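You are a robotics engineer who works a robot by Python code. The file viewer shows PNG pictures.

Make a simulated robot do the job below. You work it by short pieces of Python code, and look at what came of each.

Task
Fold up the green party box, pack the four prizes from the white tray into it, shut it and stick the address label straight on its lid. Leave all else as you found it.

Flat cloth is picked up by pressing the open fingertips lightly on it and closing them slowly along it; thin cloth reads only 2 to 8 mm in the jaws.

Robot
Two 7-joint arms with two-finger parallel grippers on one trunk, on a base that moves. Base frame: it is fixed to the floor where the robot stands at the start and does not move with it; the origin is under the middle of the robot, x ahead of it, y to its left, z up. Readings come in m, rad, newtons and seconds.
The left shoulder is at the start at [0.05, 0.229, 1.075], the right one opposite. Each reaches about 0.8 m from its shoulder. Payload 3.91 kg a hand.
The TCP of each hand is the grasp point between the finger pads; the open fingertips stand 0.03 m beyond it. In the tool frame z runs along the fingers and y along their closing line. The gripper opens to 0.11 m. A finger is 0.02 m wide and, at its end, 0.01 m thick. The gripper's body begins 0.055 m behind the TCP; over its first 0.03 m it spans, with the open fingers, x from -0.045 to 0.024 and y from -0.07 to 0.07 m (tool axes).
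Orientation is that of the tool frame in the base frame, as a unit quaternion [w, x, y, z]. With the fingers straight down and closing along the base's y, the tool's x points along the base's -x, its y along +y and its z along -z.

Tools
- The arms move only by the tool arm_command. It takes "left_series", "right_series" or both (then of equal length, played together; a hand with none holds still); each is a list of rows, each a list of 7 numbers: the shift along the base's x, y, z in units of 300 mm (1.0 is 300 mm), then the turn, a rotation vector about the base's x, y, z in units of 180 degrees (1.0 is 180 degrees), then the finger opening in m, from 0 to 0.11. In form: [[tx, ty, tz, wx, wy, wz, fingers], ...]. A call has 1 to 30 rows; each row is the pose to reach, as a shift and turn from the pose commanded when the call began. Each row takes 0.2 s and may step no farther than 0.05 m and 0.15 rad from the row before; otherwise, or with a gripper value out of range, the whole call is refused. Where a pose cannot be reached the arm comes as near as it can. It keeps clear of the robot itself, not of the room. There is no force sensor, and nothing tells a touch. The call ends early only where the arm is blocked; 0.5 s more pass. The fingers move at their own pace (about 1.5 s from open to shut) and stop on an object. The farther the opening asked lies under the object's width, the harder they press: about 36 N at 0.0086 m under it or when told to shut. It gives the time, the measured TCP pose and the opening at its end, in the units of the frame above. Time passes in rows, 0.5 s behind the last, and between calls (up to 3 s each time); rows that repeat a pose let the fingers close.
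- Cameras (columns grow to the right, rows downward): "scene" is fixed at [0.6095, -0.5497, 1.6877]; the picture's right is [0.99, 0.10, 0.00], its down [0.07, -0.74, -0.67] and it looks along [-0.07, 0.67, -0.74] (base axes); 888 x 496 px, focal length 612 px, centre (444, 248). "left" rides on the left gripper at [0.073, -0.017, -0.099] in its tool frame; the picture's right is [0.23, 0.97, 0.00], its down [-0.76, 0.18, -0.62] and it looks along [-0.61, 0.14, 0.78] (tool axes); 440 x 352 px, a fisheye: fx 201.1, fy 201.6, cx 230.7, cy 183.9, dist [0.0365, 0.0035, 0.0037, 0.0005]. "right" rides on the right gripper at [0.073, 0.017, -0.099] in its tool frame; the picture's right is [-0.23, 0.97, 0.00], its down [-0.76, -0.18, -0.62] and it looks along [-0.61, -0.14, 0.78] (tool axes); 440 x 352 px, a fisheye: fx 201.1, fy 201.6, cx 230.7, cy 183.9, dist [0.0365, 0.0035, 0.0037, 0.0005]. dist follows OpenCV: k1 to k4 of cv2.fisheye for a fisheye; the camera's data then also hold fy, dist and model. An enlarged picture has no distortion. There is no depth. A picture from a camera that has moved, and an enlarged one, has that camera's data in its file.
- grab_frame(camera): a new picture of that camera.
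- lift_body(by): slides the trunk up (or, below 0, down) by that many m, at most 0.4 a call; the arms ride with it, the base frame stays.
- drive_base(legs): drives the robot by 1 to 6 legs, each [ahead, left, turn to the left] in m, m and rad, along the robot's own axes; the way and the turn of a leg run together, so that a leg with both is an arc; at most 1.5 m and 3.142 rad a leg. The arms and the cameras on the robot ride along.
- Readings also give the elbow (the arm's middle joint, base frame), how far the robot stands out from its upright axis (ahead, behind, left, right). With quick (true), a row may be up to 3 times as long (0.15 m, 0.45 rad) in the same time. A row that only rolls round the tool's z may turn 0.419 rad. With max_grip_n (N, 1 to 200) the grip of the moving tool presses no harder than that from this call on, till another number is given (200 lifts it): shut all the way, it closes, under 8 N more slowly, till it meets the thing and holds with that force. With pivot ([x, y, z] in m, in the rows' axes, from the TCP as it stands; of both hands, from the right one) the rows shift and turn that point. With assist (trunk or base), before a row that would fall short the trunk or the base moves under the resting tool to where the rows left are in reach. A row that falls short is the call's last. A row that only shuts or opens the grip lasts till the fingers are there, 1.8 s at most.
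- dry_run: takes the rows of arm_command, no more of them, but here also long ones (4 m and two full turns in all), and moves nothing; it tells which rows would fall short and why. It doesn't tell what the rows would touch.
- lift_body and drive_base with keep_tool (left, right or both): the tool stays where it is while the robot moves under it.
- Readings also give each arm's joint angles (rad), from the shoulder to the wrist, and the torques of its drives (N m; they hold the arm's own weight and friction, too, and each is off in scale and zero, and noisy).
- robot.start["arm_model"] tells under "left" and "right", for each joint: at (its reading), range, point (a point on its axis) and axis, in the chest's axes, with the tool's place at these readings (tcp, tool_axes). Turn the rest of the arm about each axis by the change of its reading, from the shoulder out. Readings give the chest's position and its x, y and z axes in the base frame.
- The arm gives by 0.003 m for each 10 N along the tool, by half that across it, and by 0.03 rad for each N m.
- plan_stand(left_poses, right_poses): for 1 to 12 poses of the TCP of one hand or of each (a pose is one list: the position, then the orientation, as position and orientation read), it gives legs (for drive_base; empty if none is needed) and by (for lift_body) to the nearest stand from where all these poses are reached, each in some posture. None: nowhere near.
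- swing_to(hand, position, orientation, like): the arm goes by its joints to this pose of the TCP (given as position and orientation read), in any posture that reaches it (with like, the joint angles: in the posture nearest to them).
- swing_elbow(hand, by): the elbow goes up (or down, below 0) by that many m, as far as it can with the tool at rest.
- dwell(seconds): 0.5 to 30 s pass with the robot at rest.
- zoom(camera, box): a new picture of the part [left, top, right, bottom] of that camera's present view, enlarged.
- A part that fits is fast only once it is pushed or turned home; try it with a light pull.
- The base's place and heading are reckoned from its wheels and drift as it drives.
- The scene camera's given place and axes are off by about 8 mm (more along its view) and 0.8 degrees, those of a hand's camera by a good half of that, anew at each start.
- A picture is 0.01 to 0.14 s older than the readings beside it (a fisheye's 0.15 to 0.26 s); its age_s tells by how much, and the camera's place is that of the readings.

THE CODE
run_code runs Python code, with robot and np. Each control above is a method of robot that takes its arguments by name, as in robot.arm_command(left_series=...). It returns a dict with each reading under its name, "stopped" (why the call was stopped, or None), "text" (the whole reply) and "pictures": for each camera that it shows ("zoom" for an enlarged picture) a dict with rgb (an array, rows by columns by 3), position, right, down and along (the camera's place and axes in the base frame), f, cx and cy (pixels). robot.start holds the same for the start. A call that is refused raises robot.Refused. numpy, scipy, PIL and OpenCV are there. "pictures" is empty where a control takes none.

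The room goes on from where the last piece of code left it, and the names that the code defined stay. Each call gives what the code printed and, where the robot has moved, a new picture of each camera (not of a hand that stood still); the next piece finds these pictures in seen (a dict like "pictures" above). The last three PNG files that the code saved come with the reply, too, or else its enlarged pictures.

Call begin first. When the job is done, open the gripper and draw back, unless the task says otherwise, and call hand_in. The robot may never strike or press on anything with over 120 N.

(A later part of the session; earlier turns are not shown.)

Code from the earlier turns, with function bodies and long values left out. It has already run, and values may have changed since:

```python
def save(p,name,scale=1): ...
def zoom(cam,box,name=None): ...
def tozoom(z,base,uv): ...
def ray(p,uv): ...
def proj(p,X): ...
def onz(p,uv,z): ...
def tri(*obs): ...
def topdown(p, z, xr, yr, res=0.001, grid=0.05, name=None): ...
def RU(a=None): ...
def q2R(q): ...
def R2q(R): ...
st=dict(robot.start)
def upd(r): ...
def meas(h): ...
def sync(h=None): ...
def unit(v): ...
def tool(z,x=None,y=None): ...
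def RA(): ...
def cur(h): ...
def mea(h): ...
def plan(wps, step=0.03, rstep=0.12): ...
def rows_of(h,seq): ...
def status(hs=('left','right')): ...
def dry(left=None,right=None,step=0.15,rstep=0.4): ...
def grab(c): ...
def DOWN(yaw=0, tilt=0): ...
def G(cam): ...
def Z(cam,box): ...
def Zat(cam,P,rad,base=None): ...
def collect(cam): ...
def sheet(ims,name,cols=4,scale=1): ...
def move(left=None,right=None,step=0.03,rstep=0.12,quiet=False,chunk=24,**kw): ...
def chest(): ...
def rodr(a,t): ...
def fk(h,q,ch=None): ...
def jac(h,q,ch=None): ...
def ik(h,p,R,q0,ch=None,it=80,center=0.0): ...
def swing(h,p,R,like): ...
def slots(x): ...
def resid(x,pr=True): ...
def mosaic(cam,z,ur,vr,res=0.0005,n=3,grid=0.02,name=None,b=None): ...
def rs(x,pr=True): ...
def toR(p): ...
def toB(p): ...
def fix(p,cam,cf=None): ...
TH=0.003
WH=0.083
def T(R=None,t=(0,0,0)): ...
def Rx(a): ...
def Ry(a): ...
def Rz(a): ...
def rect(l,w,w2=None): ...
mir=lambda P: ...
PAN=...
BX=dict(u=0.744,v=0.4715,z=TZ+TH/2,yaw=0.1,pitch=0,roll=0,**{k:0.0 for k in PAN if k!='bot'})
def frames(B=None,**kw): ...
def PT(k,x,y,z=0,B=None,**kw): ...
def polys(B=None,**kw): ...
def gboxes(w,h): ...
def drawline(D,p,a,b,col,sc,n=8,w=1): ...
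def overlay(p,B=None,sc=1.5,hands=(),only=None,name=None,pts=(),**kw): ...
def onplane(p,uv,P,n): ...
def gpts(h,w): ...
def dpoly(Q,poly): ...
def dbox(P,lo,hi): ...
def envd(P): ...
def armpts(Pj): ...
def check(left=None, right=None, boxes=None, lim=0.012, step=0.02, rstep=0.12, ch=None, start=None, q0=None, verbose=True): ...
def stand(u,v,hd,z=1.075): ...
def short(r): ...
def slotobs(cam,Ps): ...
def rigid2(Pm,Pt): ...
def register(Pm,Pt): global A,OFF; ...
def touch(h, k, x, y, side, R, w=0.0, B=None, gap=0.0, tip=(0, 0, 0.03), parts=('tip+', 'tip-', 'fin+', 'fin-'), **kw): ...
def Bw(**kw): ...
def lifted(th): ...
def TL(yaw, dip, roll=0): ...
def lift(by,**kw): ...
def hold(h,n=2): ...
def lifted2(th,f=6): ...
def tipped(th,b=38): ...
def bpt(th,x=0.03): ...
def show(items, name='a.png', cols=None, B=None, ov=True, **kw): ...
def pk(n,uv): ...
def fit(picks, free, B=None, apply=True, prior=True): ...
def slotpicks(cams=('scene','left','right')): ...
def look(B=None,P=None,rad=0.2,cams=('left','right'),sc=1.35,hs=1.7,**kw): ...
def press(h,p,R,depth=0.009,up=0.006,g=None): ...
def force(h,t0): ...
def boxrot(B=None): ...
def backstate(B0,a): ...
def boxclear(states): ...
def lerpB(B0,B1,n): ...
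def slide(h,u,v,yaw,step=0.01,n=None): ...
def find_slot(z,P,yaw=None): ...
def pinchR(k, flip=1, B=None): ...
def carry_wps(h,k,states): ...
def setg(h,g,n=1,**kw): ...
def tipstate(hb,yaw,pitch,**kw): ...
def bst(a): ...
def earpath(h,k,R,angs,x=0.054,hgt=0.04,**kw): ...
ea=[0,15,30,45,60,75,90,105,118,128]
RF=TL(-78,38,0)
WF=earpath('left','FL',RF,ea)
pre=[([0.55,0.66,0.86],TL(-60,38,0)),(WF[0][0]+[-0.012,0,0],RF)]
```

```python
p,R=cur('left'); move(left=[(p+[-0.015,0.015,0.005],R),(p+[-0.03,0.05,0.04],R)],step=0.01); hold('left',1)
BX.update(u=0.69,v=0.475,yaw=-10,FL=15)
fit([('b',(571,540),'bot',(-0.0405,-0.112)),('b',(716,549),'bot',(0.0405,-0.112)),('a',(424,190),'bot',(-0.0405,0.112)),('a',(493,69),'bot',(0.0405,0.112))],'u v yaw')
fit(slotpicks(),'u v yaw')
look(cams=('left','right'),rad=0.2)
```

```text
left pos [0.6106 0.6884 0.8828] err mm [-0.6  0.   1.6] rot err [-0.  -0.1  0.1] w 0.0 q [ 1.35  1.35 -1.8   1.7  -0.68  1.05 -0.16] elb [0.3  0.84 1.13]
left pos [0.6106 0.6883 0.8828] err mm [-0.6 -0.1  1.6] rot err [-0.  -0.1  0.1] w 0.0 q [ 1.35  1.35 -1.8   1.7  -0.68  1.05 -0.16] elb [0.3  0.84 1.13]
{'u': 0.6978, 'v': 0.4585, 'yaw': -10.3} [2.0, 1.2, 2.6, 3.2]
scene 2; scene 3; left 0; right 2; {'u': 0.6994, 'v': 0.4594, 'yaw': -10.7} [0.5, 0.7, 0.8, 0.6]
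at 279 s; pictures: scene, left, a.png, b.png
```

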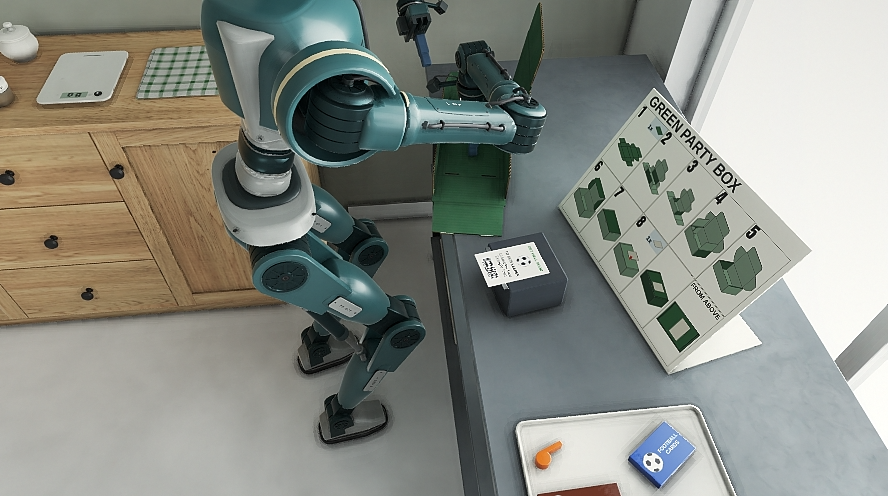

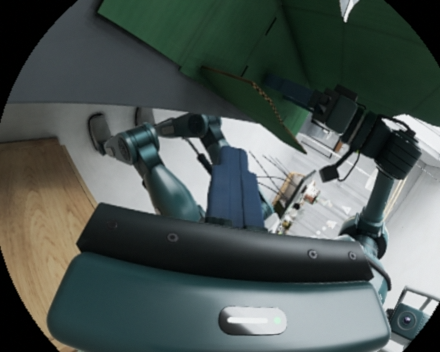

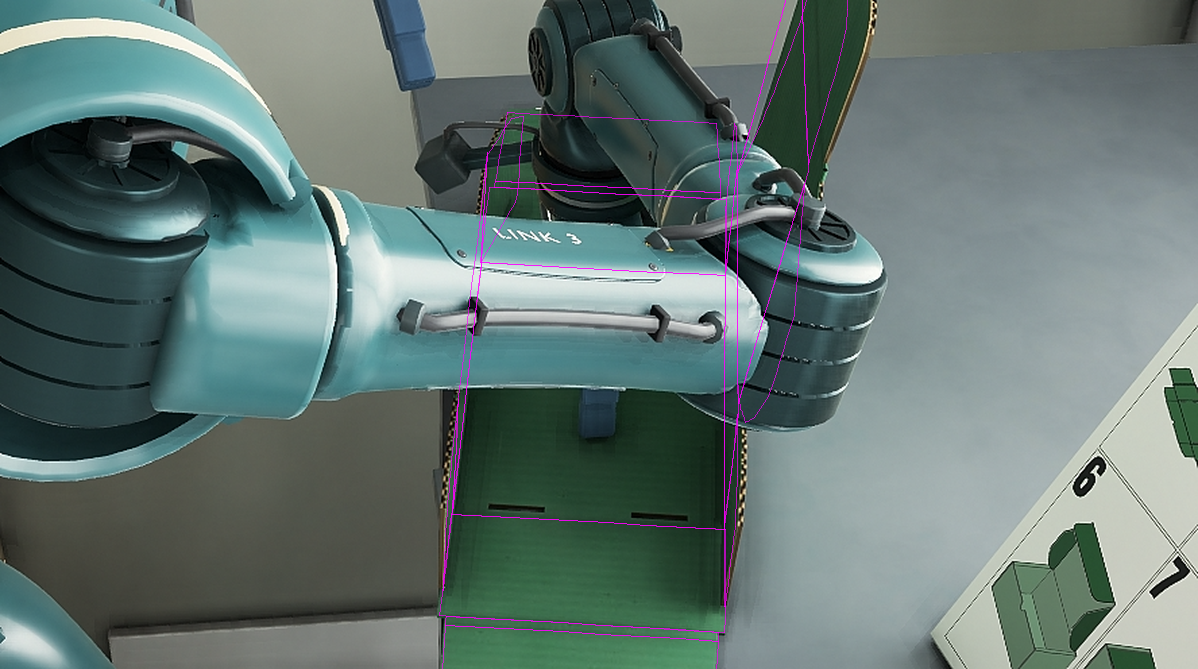

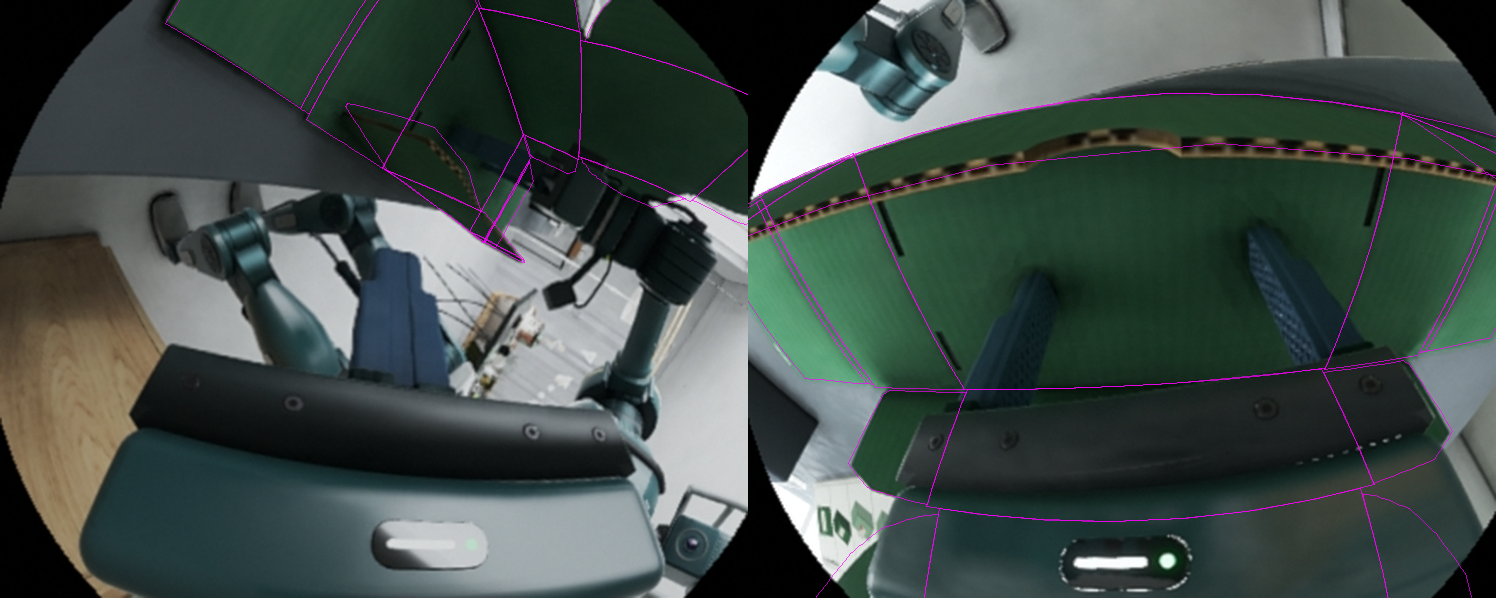

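```python
BX.update(F=90.5,FL=11,B=88.5,lid=-11)
def relocate(h,u,v,yaw,yb=0.04,flip=1):
    Rp=pinchR('F',flip); pp=PT('F',WH-0.003,yb); zt=Rp.apply([0,0,1])
    move(**{h:[(pp-0.075*zt,Rp,0.035),(pp-0.04*zt,Rp)]},quiet=True); move(**{h:[(pp,Rp)]},step=0.012,quiet=True); setg(h,0.0,1)
    sts=lerpB(BX,Bw(u=u,v=v,yaw=yaw),2+int(abs(yaw-BX['yaw'])/5))[1:]; boxclear(sts)
    W=[(p+[0,0,0.0005],R) for p,R in carry_wps(h,'F',sts)]; W.append((W[-1][0]-[0,0,0.001],W[-1][1]))
    move(**{h:W},step=0.008,rstep=0.06); BX.update(sts[-1]); setg(h,0.03,1,quiet=True)
    p,R=cur(h); move(**{h:[(p-0.075*R.apply([0,0,1]),R)]},step=0.02,quiet=True); hold(h,1)
    pk_=slotpicks()
    if len(pk_)>1: fit(pk_,'u v yaw')
move(left=[([0.56,0.74,0.95],TL(-80,60,0))])
p=cur('right')[0]; move(right=[(p+[0,0,0.12],None,0.035)])
relocate('right',0.685,0.48,8)
look(cams=('left','right'),rad=0)
```

```text
left pos [0.5589 0.7405 0.9525] err mm [-1.1  0.5  2.5] rot err [-0.  -0.3  0.3] w 0.0 q [ 1.56  1.56 -1.67  1.91 -1.09  1.35  0.16] elb [0.24 0.84 1.15]
right pos [0.6947 0.465  0.9326] err mm [ 0.9 -1.7 -3.7] rot err [ 0.1 -0.1  0.1] w 0.0351 q [ 1.44  0.1  -1.52  1.6   1.42 -1.59  1.78] elb [0.73 0.16 1.11]
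right pos [0.6167 0.434  0.8591] err mm [-0.3 -0.2 -2.4] rot err [ 0.3 -0.4 -0.1] w 0.0025 q [ 1.34  0.13 -1.7   1.83  1.31 -1.48  0.62] elb [0.72 0.15 1.08]
{'disp': (0.065, 'IR', 0), 'cab': (0.285, 'IL', 3), 'wall': (0.244, 'IL', 3), 'stand': (0.057, 'IR', 3), 'standbase': (0.057, 'IR', 3)}
right pos [0.6161 0.4283 0.8596] err mm [ 1.1 -1.4 -1.4] rot err [ 0.2 -0.  -0.1] w 0.0025 q [ 1.38  0.13 -1.73  1.85  1.34 -1.44  0.31] elb [0.73 0.15 1.09]
right pos [0.6153 0.4294 0.9346] err mm [-0.4 -0.4 -1.4] rot err [0.3 0.1 0.5] w 0.0309 q [ 1.49  0.14 -1.59  1.9   1.49 -1.56  0.32] elb [0.73 0.15 1.13]
scene 2; left 0; left 1; left 2; left 3; right 1; right 2; right 3; {'u': 0.6845, 'v': 0.4803, 'yaw': 8.1} [0.2, 0.8, 1.1, 2.1, 2.3, 2.0, 0.8, 0.7]
at 292 s; pictures: scene, right, left, b.png
```

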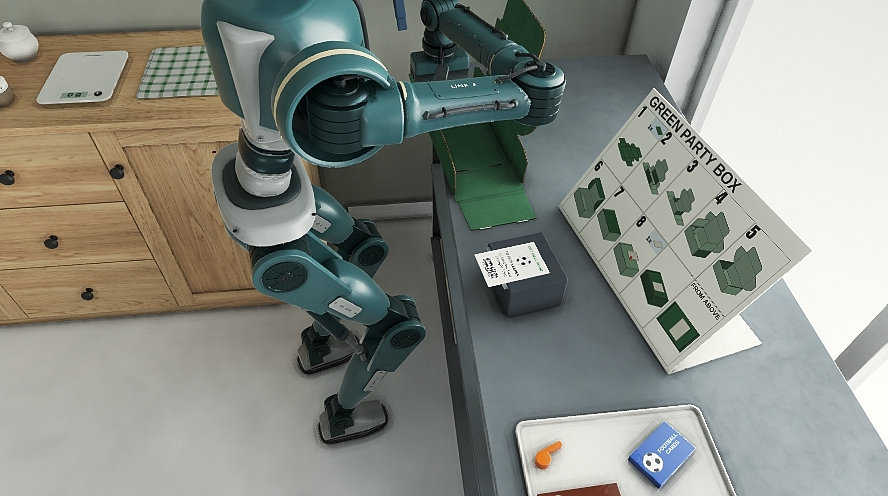

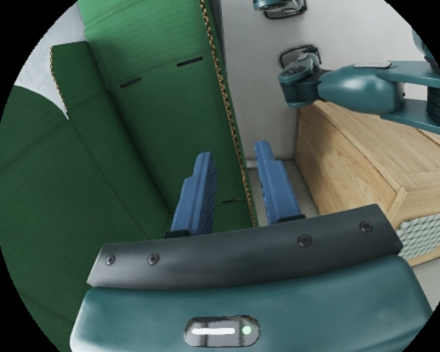

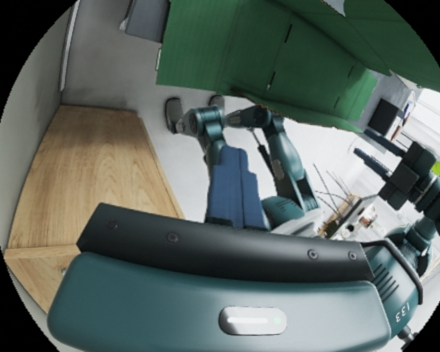

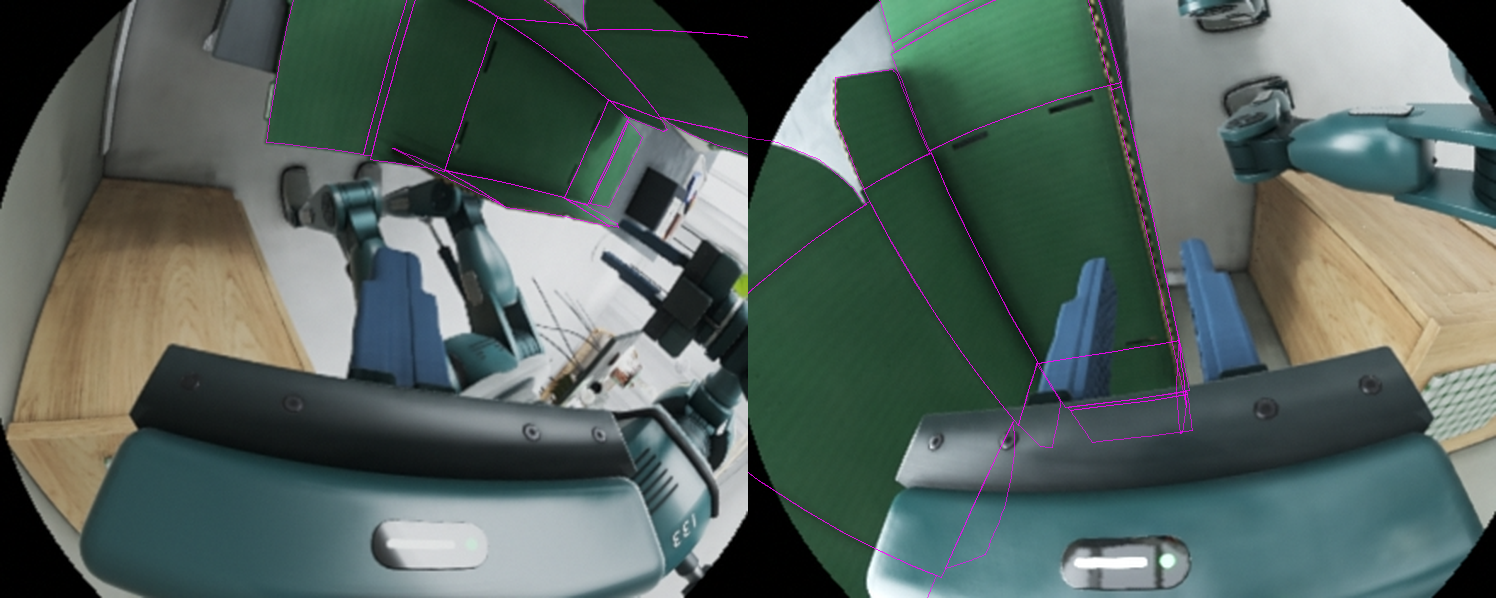

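```python
Rh=DOWN(BX['yaw']+90); ph=PT('bot',-0.004,-0.015,TH/2)+[0,0,0.03]; pc=PT('bot',0,-0.015,TH/2)+[0,0,0.03]
WR=[(pc+[0,0,0.12],Rh,0.085),(pc+[0,0,0.008],Rh)]
res,n_=check(right=WR+[(ph+[0,0,0.006],Rh,0.11)],lim=0.012)
move(right=WR); setg('right',0.11,1); press('right',ph,Rh,0.011)
show([(G('right'),1.8),(G('left'),1.8)],'a.png')
show([(Zat('scene',PT('bot',0,-0.1,0.04),0.1),1.2)],'b.png',hands=['right'])
```

```text
R.fin+-F -0@2; R.car+-F 1@2; R.tip+-bot 6@2; R.tip--bot 6@2; R.tip+-F 6@2; R.car--B 7@2; R.car--lid 7@2; R.body-F 9@2; R.tip+-table 9@2; R.tip--table 9@2; R.fin--B 9@2; R.fin--lid 11@2
right end q [ 1.3   0.06 -1.71  1.49  1.31 -1.4   0.04]
right pos [0.6868 0.4627 0.8195] err mm [ 0.3 -2.7 -1.5] rot err [-0.  -0.   0.3] w 0.085 q [ 1.32  0.06 -1.74  1.49  1.33 -1.37  0.03] elb [0.72 0.17 1.07]
right pos [0.6869 0.4628 0.8199] err mm [ 0.3 -2.6 -1.1] rot err [-0.  -0.   0.3] w 0.1103 q [ 1.32  0.06 -1.74  1.49  1.33 -1.38  0.03] elb [0.72 0.17 1.07]
right pos [0.682  0.4643 0.8125] err mm [-0.6 -0.5 10.5] rot err [-0.  -0.   0.3] w 0.1097 q [ 1.3   0.06 -1.74  1.48  1.31 -1.37  0.03] elb [0.72 0.17 1.07]
force [-4.4 -9.1 30.1]
at 297 s; pictures: scene, right, a.png, b.png
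```

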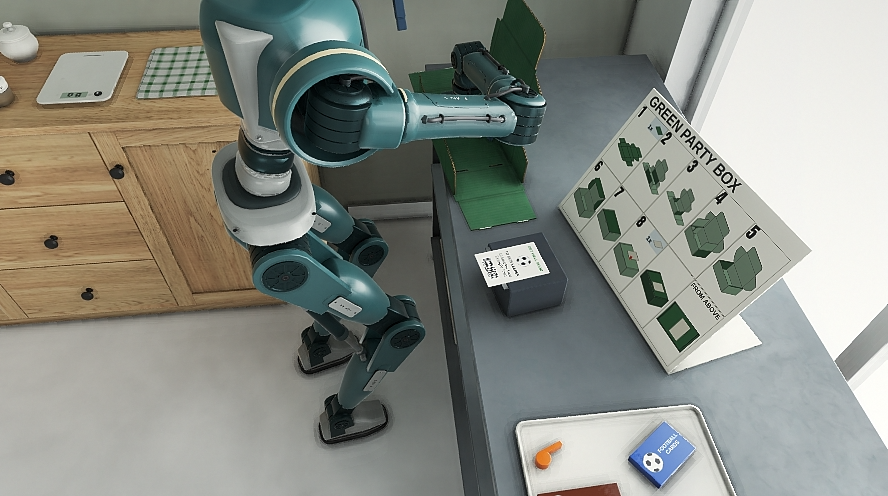

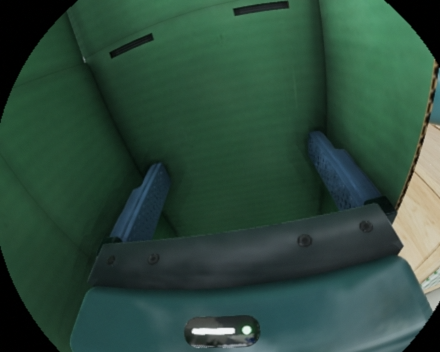

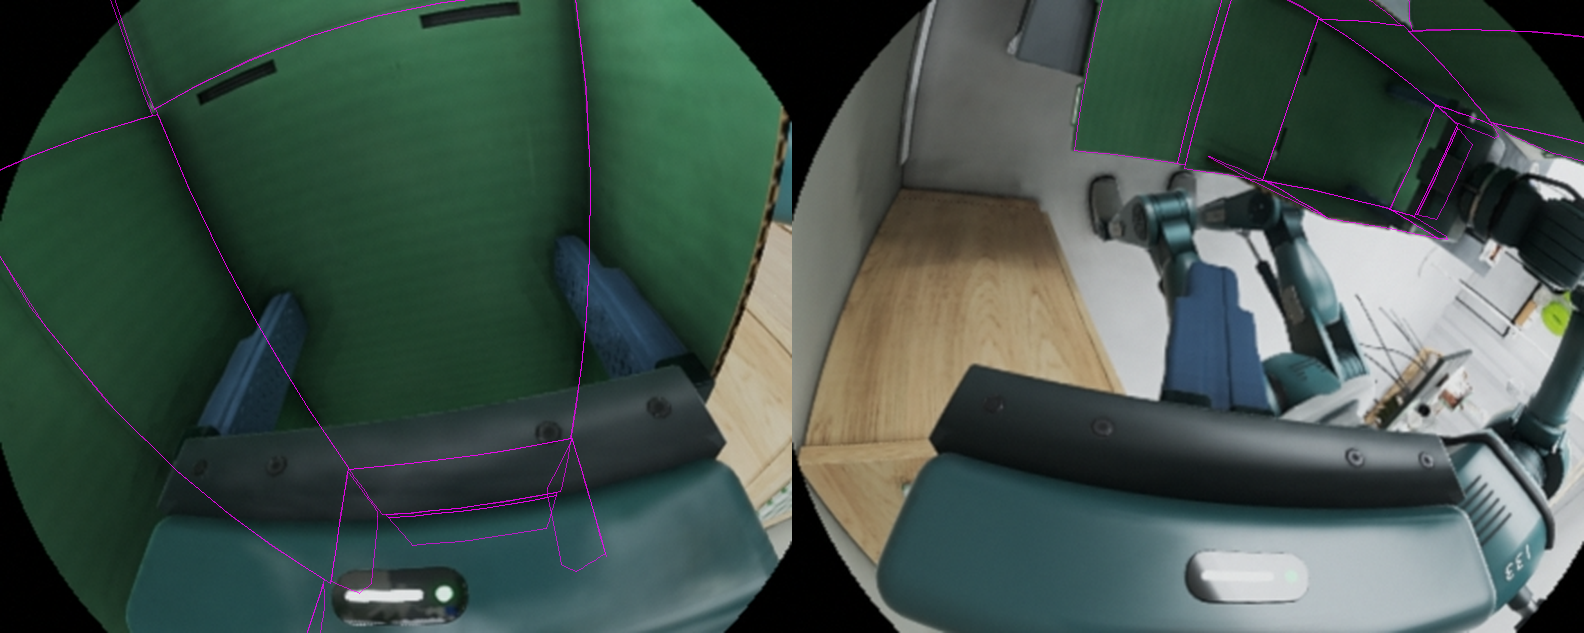

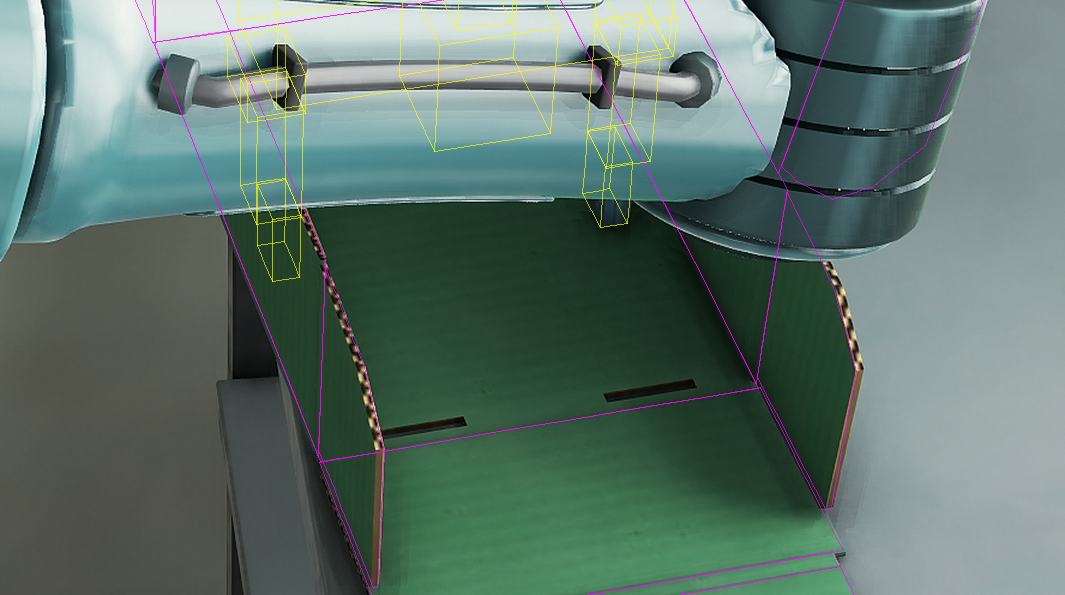

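```python
p,R=cur('right'); move(right=[(p+Rz(BX['yaw'])@[-0.004,0,0],R)],step=0.002)
BX['F']=89
def earpath(h,k,R,angs,hs,x=0.054,**kw):
    sg=1 if PAN[k][2][1][1]>0 else -1
    return [(touch(h,k,x,sg*hh,-1,R,**{k:a},**kw),R) for a,hh in zip(angs,hs)]
ea=[10,20,32,45,60,75,90,105,118,128]; eh=[0.017,0.019,0.022,0.025,0.027,0.028,0.028,0.028,0.028,0.028]
RF=TL(BX['yaw']-78,42,0); WF=earpath('left','FL',RF,ea,eh)
pre=[(WF[0][0]+[-0.025,0.02,0.05],RF),(WF[0][0]+[-0.015,0,0],RF)]
res,n_=check(left=pre+WF,boxes=[BX]*2+[Bw(FL=a) for a in ea],lim=0.012); r=dry(left=pre+WF)
move(left=pre,step=0.02); move(left=WF[:3],step=0.006); hold('left',1)
show([(G('left'),1.7),(Zat('left',PT('FL',0.04,0.02,FL=32),0.07),1.3)],'a.png',FL=32)
```

```text
right pos [0.682  0.4643 0.8125] err mm [ 3.3  0.  10.5] rot err [-0.  -0.   0.3] w 0.1097 q [ 1.3   0.06 -1.74  1.48  1.31 -1.37  0.04] elb [0.72 0.17 1.07]
R.fin+-F -1@0; L.tip+-FL -0@4; R.car+-F 0@0; R.tip+-bot 0@0; R.tip--bot 0@0; R.body-F 1@0; R.tip+-F 3@0; L.tip--FL 3@2; L.fin+-FL 5@2; L.tip--SL 8@2; L.fin--FL 10@2; R.car--B 10@0; R.car--lid 11@0
left end q [ 0.74  1.17 -1.22  1.87 -1.16  0.79  0.32]
every row is in reach
left pos [0.5558 0.6563 0.82  ] err mm [-1.5 -3.2  1.5] rot err [ 0.2 -0.3  0.1] w 0.0 q [ 1.22  1.45 -1.91  1.9  -0.75  0.72 -0.18] elb [0.27 0.84 1.13]
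left pos [0.5919 0.6583 0.8256] err mm [-1.5 -1.6  1.7] rot err [ 0.  -0.4 -0.1] w 0.0 q [ 1.31  1.35 -1.96  1.82 -0.71  0.73 -0.15] elb [0.31 0.84 1.13]
left pos [0.592  0.6584 0.8256] err mm [-1.3 -1.6  1.7] rot err [ 0.  -0.4 -0.1] w 0.0 q [ 1.31  1.35 -1.96  1.82 -0.71  0.73 -0.15] elb [0.31 0.84 1.13]
at 302 s; pictures: scene, left, a.png
```

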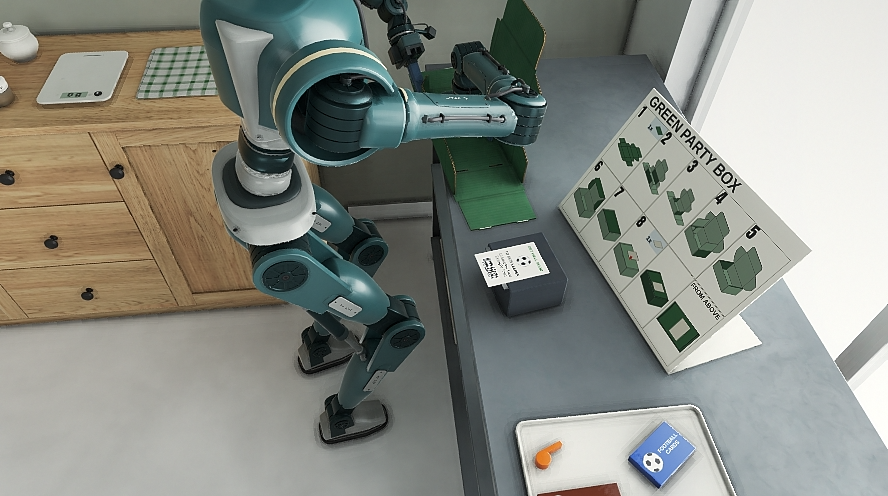

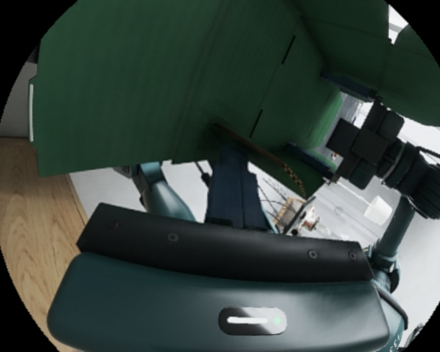

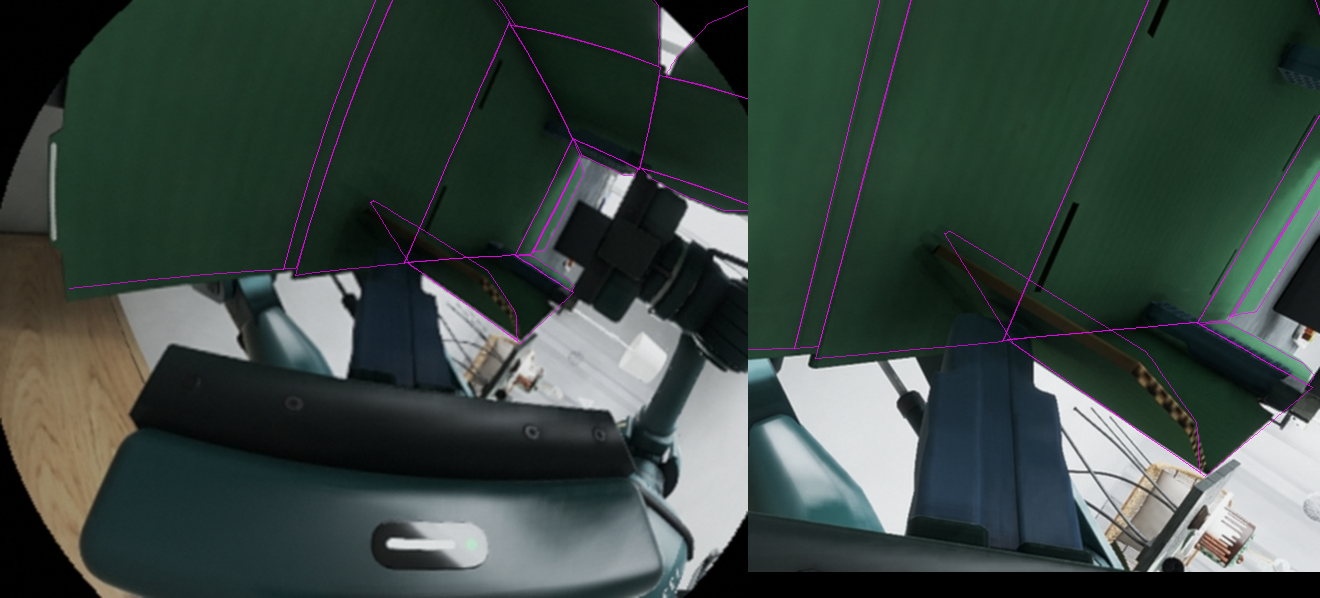

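```python
def err(h): return np.linalg.norm(mea(h)[0]-cur(h)[0])*1000
def guarded(h,W,step=0.006,lim=5.0):
    for w in W:
        move(**{h:[w]},step=step,quiet=True); e=err(h); print(round(e,1),end=' ')
        if e>lim: print('resistance'); return False
    print(); return True
if guarded('left',WF[3:]):
    show([(G('left'),1.5),(Zat('left',PT('FL',0.04,0.04,FL=128),0.07),1.1)],'c.png',FL=128)
    move(left=WF[5:-1][::-1]+[(WF[5][0]+[-0.003,0.02,0.01],RF)],step=0.012); hold('left',1)
show([(G('left'),1.7),(Zat('left',PT('FL',0.04,0.04,FL=90),0.07),1.3)],'a.png',FL=90)
```

```text
1.6 1.3 2.4 1.8 1.8 1.8 1.4 
left pos [0.6281 0.6544 0.8416] err mm [1.2 0.1 1.2] rot err [ 0.2 -0.5  0.1] w 0.0 q [ 1.37  1.27 -1.94  1.77 -0.72  0.76 -0.06] elb [0.33 0.84 1.13]
left pos [0.6284 0.6545 0.8413] err mm [1.5 0.1 0.9] rot err [ 0.2 -0.5  0.1] w 0.0 q [ 1.37  1.27 -1.94  1.77 -0.72  0.76 -0.07] elb [0.33 0.84 1.13]
at 312 s; pictures: scene, left, c.png, a.png
```

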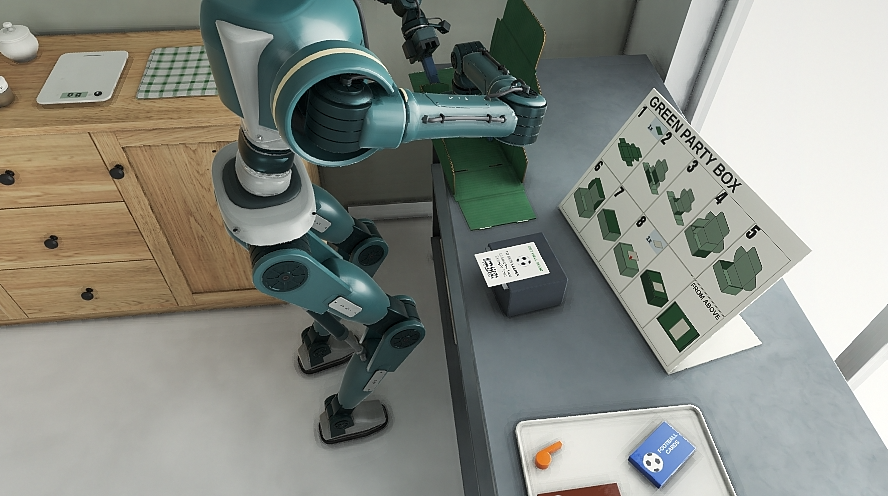

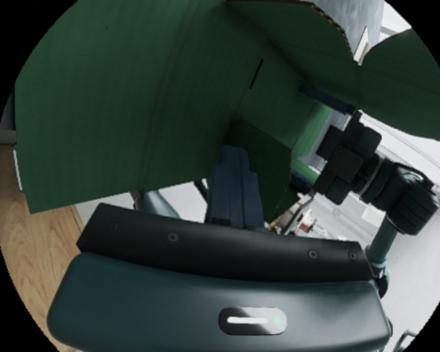

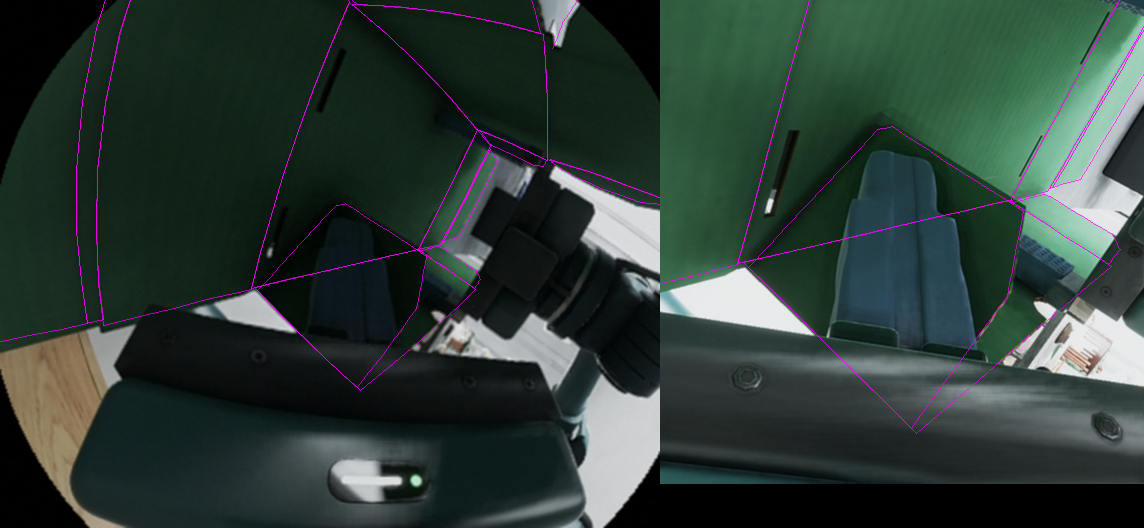

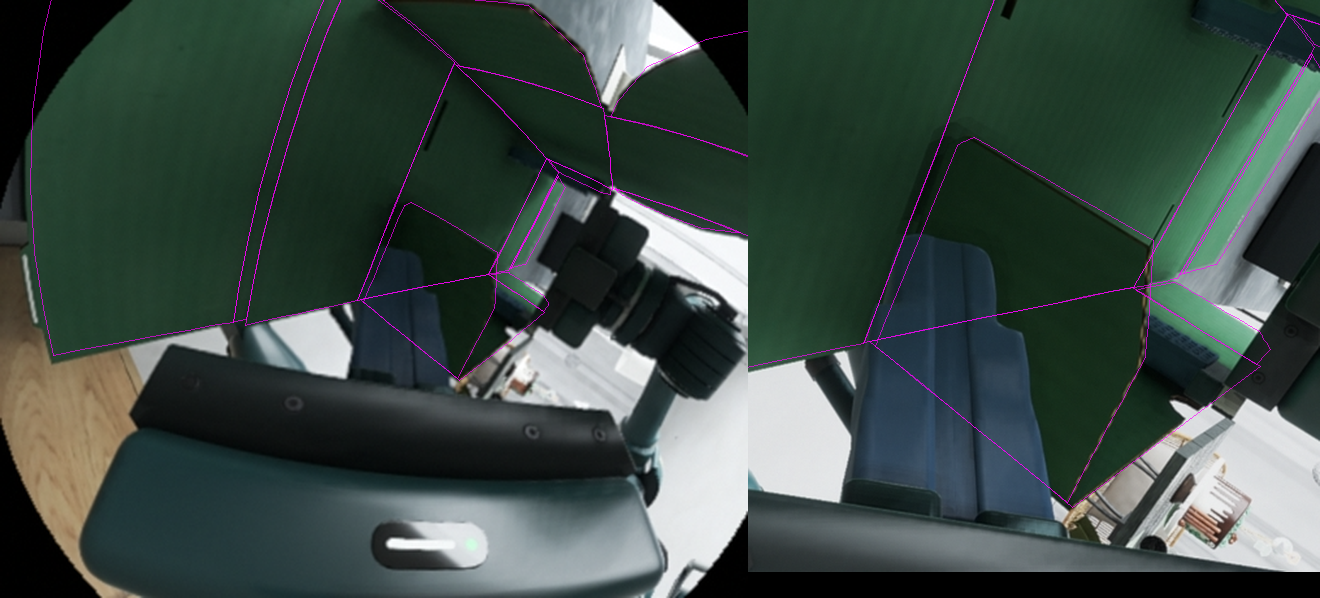

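```python
w=earpath('left','FL',RF,[132],[0.028])[0]
move(left=WF[6:]+[w],step=0.008); move(left=WF[5:-1][::-1]+[(WF[5][0]+[-0.003,0.03,0.02],RF)],step=0.012)
BX['FL']=93
ph=PT('bot',0.005,-0.015,TH/2)+[0,0,0.03]; press('right',ph,Rh,0.011)
ea=[0,12,24,36,48,60,75,90,105,118,130]; eh=[0.017,0.018,0.02,0.023,0.025,0.027,0.028,0.028,0.028,0.028,0.028]
RB=TL(BX['yaw']-97,40,0); WBL=earpath('left','BL',RB,ea,eh)
da=Rz(BX['yaw'])@[1,0,0]; db=Rz(BX['yaw'])@[0,1,0]
pre=[(WBL[0][0]-0.05*da+0.07*db+[0,0,0.02],RB),(WBL[0][0]+0.012*da+0.06*db+[0,0,0.015],RB),(WBL[0][0]+0.012*da,RB)]
res,n_=check(left=pre+WBL,boxes=[BX]*3+[Bw(BL=a) for a in ea],lim=0.012); r=dry(left=pre+WBL)
hold('left',1); show([(G('left'),1.7),(Zat('left',PT('FL',0.04,0.04),0.07),1.3)],'a.png')
```

```text
left pos [0.6368 0.5856 0.8303] err mm [ 0.8 -0.6 -0.1] rot err [ 0.2 -0.5  0.1] w 0.0 q [ 1.36  1.16 -1.99  1.88 -0.83  0.56  0.11] elb [0.36 0.84 1.12]
left pos [0.6267 0.6624 0.8523] err mm [-0.2 -1.9  1.9] rot err [ 0.2 -0.5  0.1] w 0.0 q [ 1.36  1.3  -1.9   1.76 -0.73  0.8  -0.05] elb [0.32 0.84 1.13]
right pos [0.6916 0.4651 0.8132] err mm [ 0.  -1.  11.2] rot err [-0.  -0.   0.3] w 0.1098 q [ 1.29  0.05 -1.73  1.44  1.31 -1.37 -0.  ] elb [0.72 0.18 1.07]
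force [-1.  -9.3 29.1]
R.car--B -1@0; R.fin--B -0@0; L.tip+-BL -0@8; R.tip+-bot 0@0; R.tip--bot 0@0; L.fin+-BL 0@3; L.tip--BL 1@3; R.car--lid 2@0; L.fin--BL 4@3; R.body-B 4@0; R.body-lid 5@0; R.tip--B 6@0; R.car+-F 7@0; L.tip--SL 8@3; R.fin+-F 10@0; L.tip--table 11@2
left end q [ 0.99  0.89 -1.36  1.42 -0.97  1.17 -0.05]
every row is in reach
left pos [0.6268 0.6621 0.8516] err mm [-0.2 -2.3  1.2] rot err [ 0.2 -0.5  0.1] w 0.0 q [ 1.36  1.3  -1.9   1.76 -0.73  0.8  -0.05] elb [0.32 0.84 1.13]
at 320 s; pictures: scene, right, left, a.png
```

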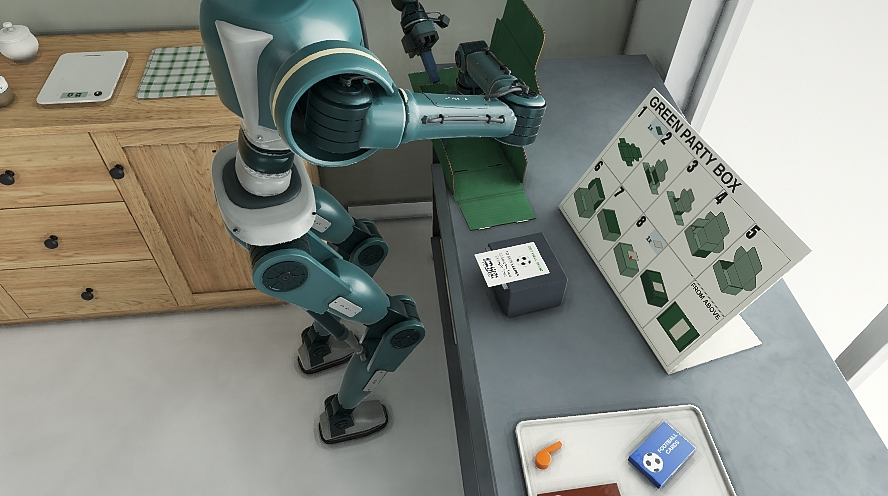

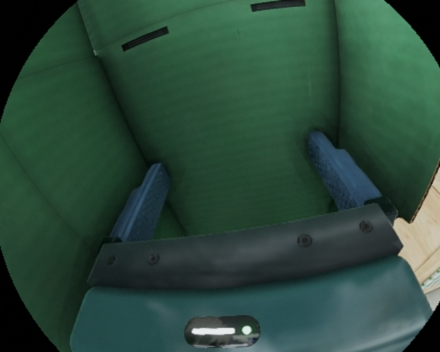

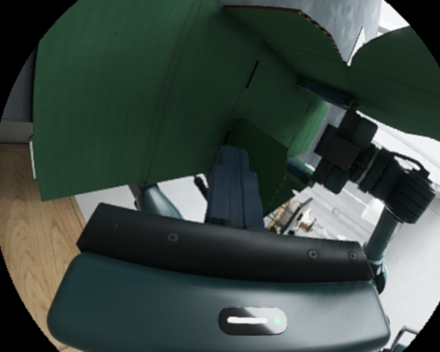

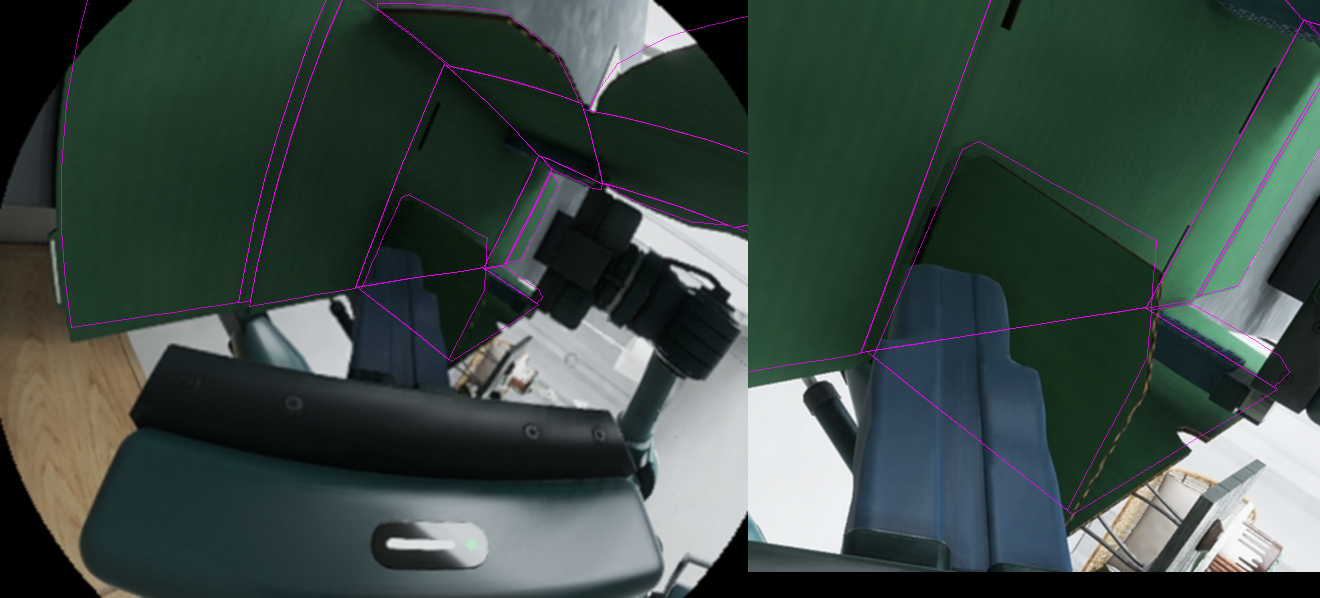

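```python
BX.update(F=86)
move(left=pre,step=0.015)
if guarded('left',WBL):
    show([(G('left'),1.5),(Zat('left',PT('BL',0.04,-0.04,BL=130),0.07),1.1)],'c.png',BL=130)
    move(left=WBL[6:-1][::-1]+[(WBL[6][0]+0.03*db+[0,0,0.02],RB)],step=0.012); hold('left',1)
show([(G('left'),1.7),(Zat('left',PT('bot',0,0.116,0.04),0.09),1.3)],'a.png',BL=92)
```

```text
left pos [0.7621 0.6844 0.8196] err mm [ 1.3 -1.5  2.1] rot err [ 0.2 -0.3  0.1] w 0.0 q [ 1.28  0.64 -1.83  0.74 -0.53  1.4  -0.46] elb [0.5  0.76 1.07]
0.6 2.0 0.9 2.4 1.8 0.9 1.2 1.9 1.2 2.2 1.6 
left pos [0.6885 0.6741 0.8504] err mm [ 0.6 -0.3  0.3] rot err [ 0.2 -0.3 -0. ] w 0.0 q [ 1.39  0.97 -1.89  1.3  -0.59  1.21 -0.34] elb [0.42 0.82 1.11]
left pos [0.6884 0.6739 0.8502] err mm [ 0.6 -0.5  0.1] rot err [ 0.2 -0.3 -0. ] w 0.0 q [ 1.39  0.97 -1.89  1.3  -0.59  1.21 -0.34] elb [0.42 0.82 1.11]
at 338 s; pictures: scene, left, c.png, a.png
```

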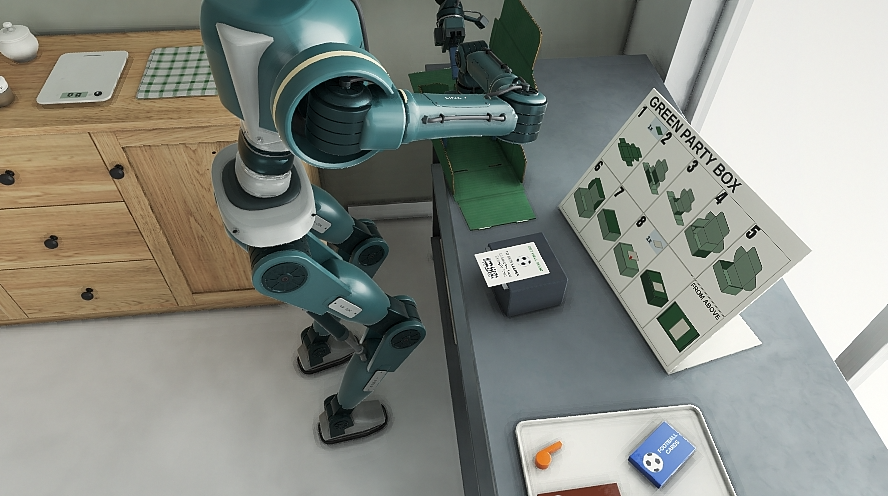

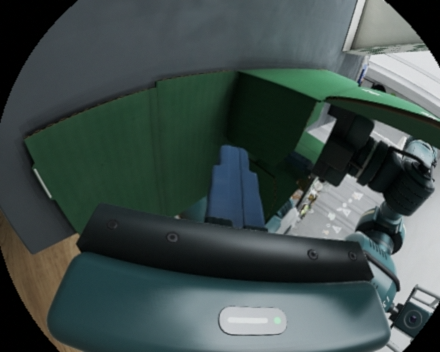

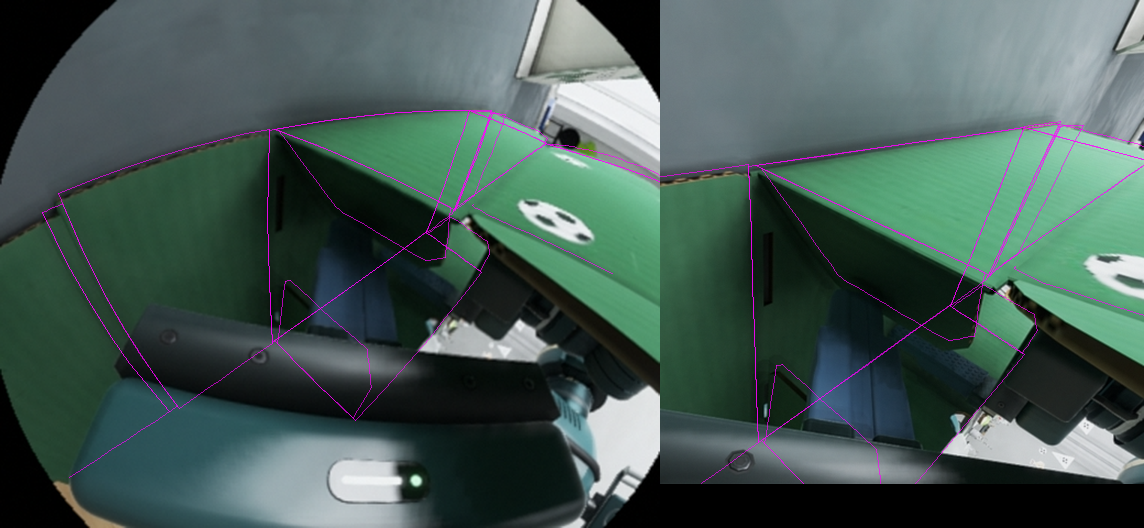

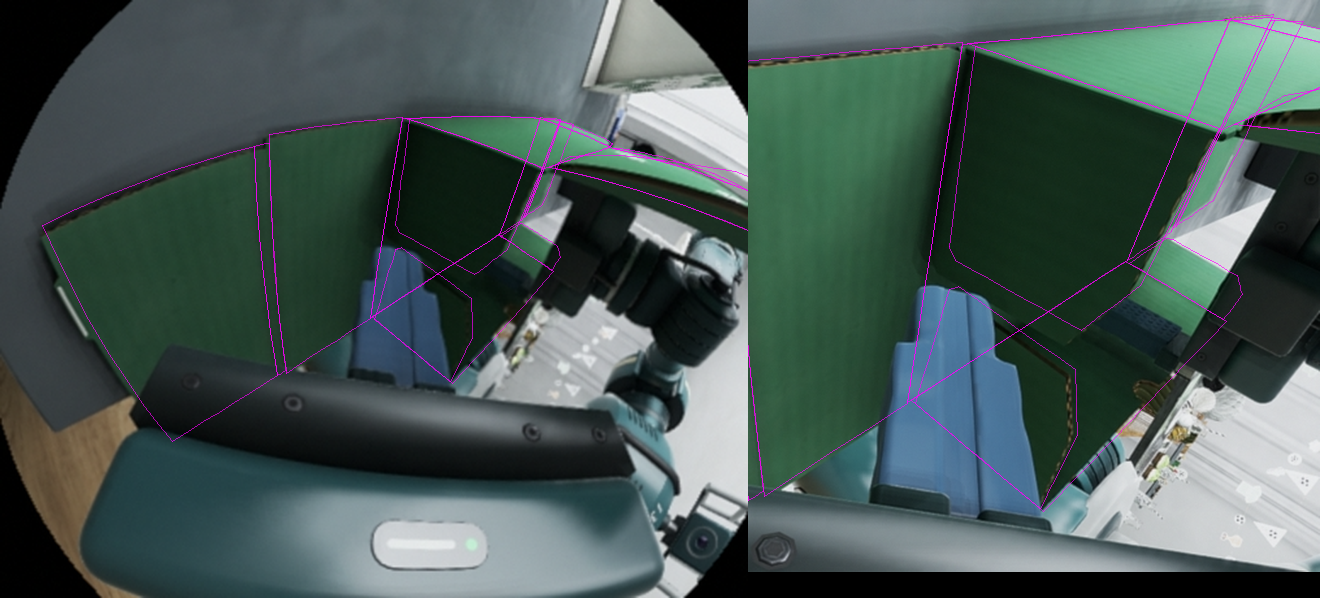

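```python
BX['BL']=88
fit([('a',(1067,343),'BL',(0.072,-0.065)),('a',(1130,298),'BL',(0.047,-0.078)),('a',(1216,139),'BL',(0,-0.081)),('a',(1070,376),'FL',(0.072,0.065)),('a',(1070,440),'FL',(0.047,0.078)),('a',(1042,511),'F',(WH,-0.116)),('a',(962,45),'bot',(0.077,0.1185))],'u v B BL F FL',apply=False)
w=earpath('left','BL',RB,[136],[0.028])[0]
move(left=WBL[7:]+[w],step=0.008); move(left=WBL[6:-1][::-1]+[(WBL[6][0]+0.03*db+[0,0,0.02],RB),(PT('bot',0,0.17,0.15),TL(BX['yaw']-90,62,0))],step=0.012); hold('left',1)
show([(G('left'),1.7),(Zat('left',PT('bot',0,0.116,0.04),0.1),1.4)],'a.png',BL=93)
```

```text
{'u': 0.6834, 'v': 0.4801, 'B': 89.3, 'BL': 85.9, 'F': 86.2, 'FL': 89.5} [0.5, 0.7, 0.4, 0.6, 1.0, 1.0, 0.8]
left pos [0.7021 0.5912 0.8308] err mm [-0.1 -1.8  0.8] rot err [ 0.2 -0.4 -0.1] w 0.0 q [ 1.36  0.87 -1.92  1.43 -0.62  0.99 -0.22] elb [0.45 0.8  1.1 ]
left pos [0.6605 0.6475 0.9332] err mm [ 0.  -1.1  1.7] rot err [-0.1 -0.4  0.1] w 0.0 q [ 1.77  1.13 -2.    1.83 -1.08  1.08  0.37] elb [0.37 0.83 1.18]
left pos [0.6605 0.6467 0.9351] err mm [ 0.  -1.9  3.6] rot err [-0.1 -0.4 -0. ] w 0.0 q [ 1.77  1.13 -2.    1.83 -1.08  1.08  0.37] elb [0.37 0.83 1.18]
at 346 s; pictures: scene, left, a.png
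```

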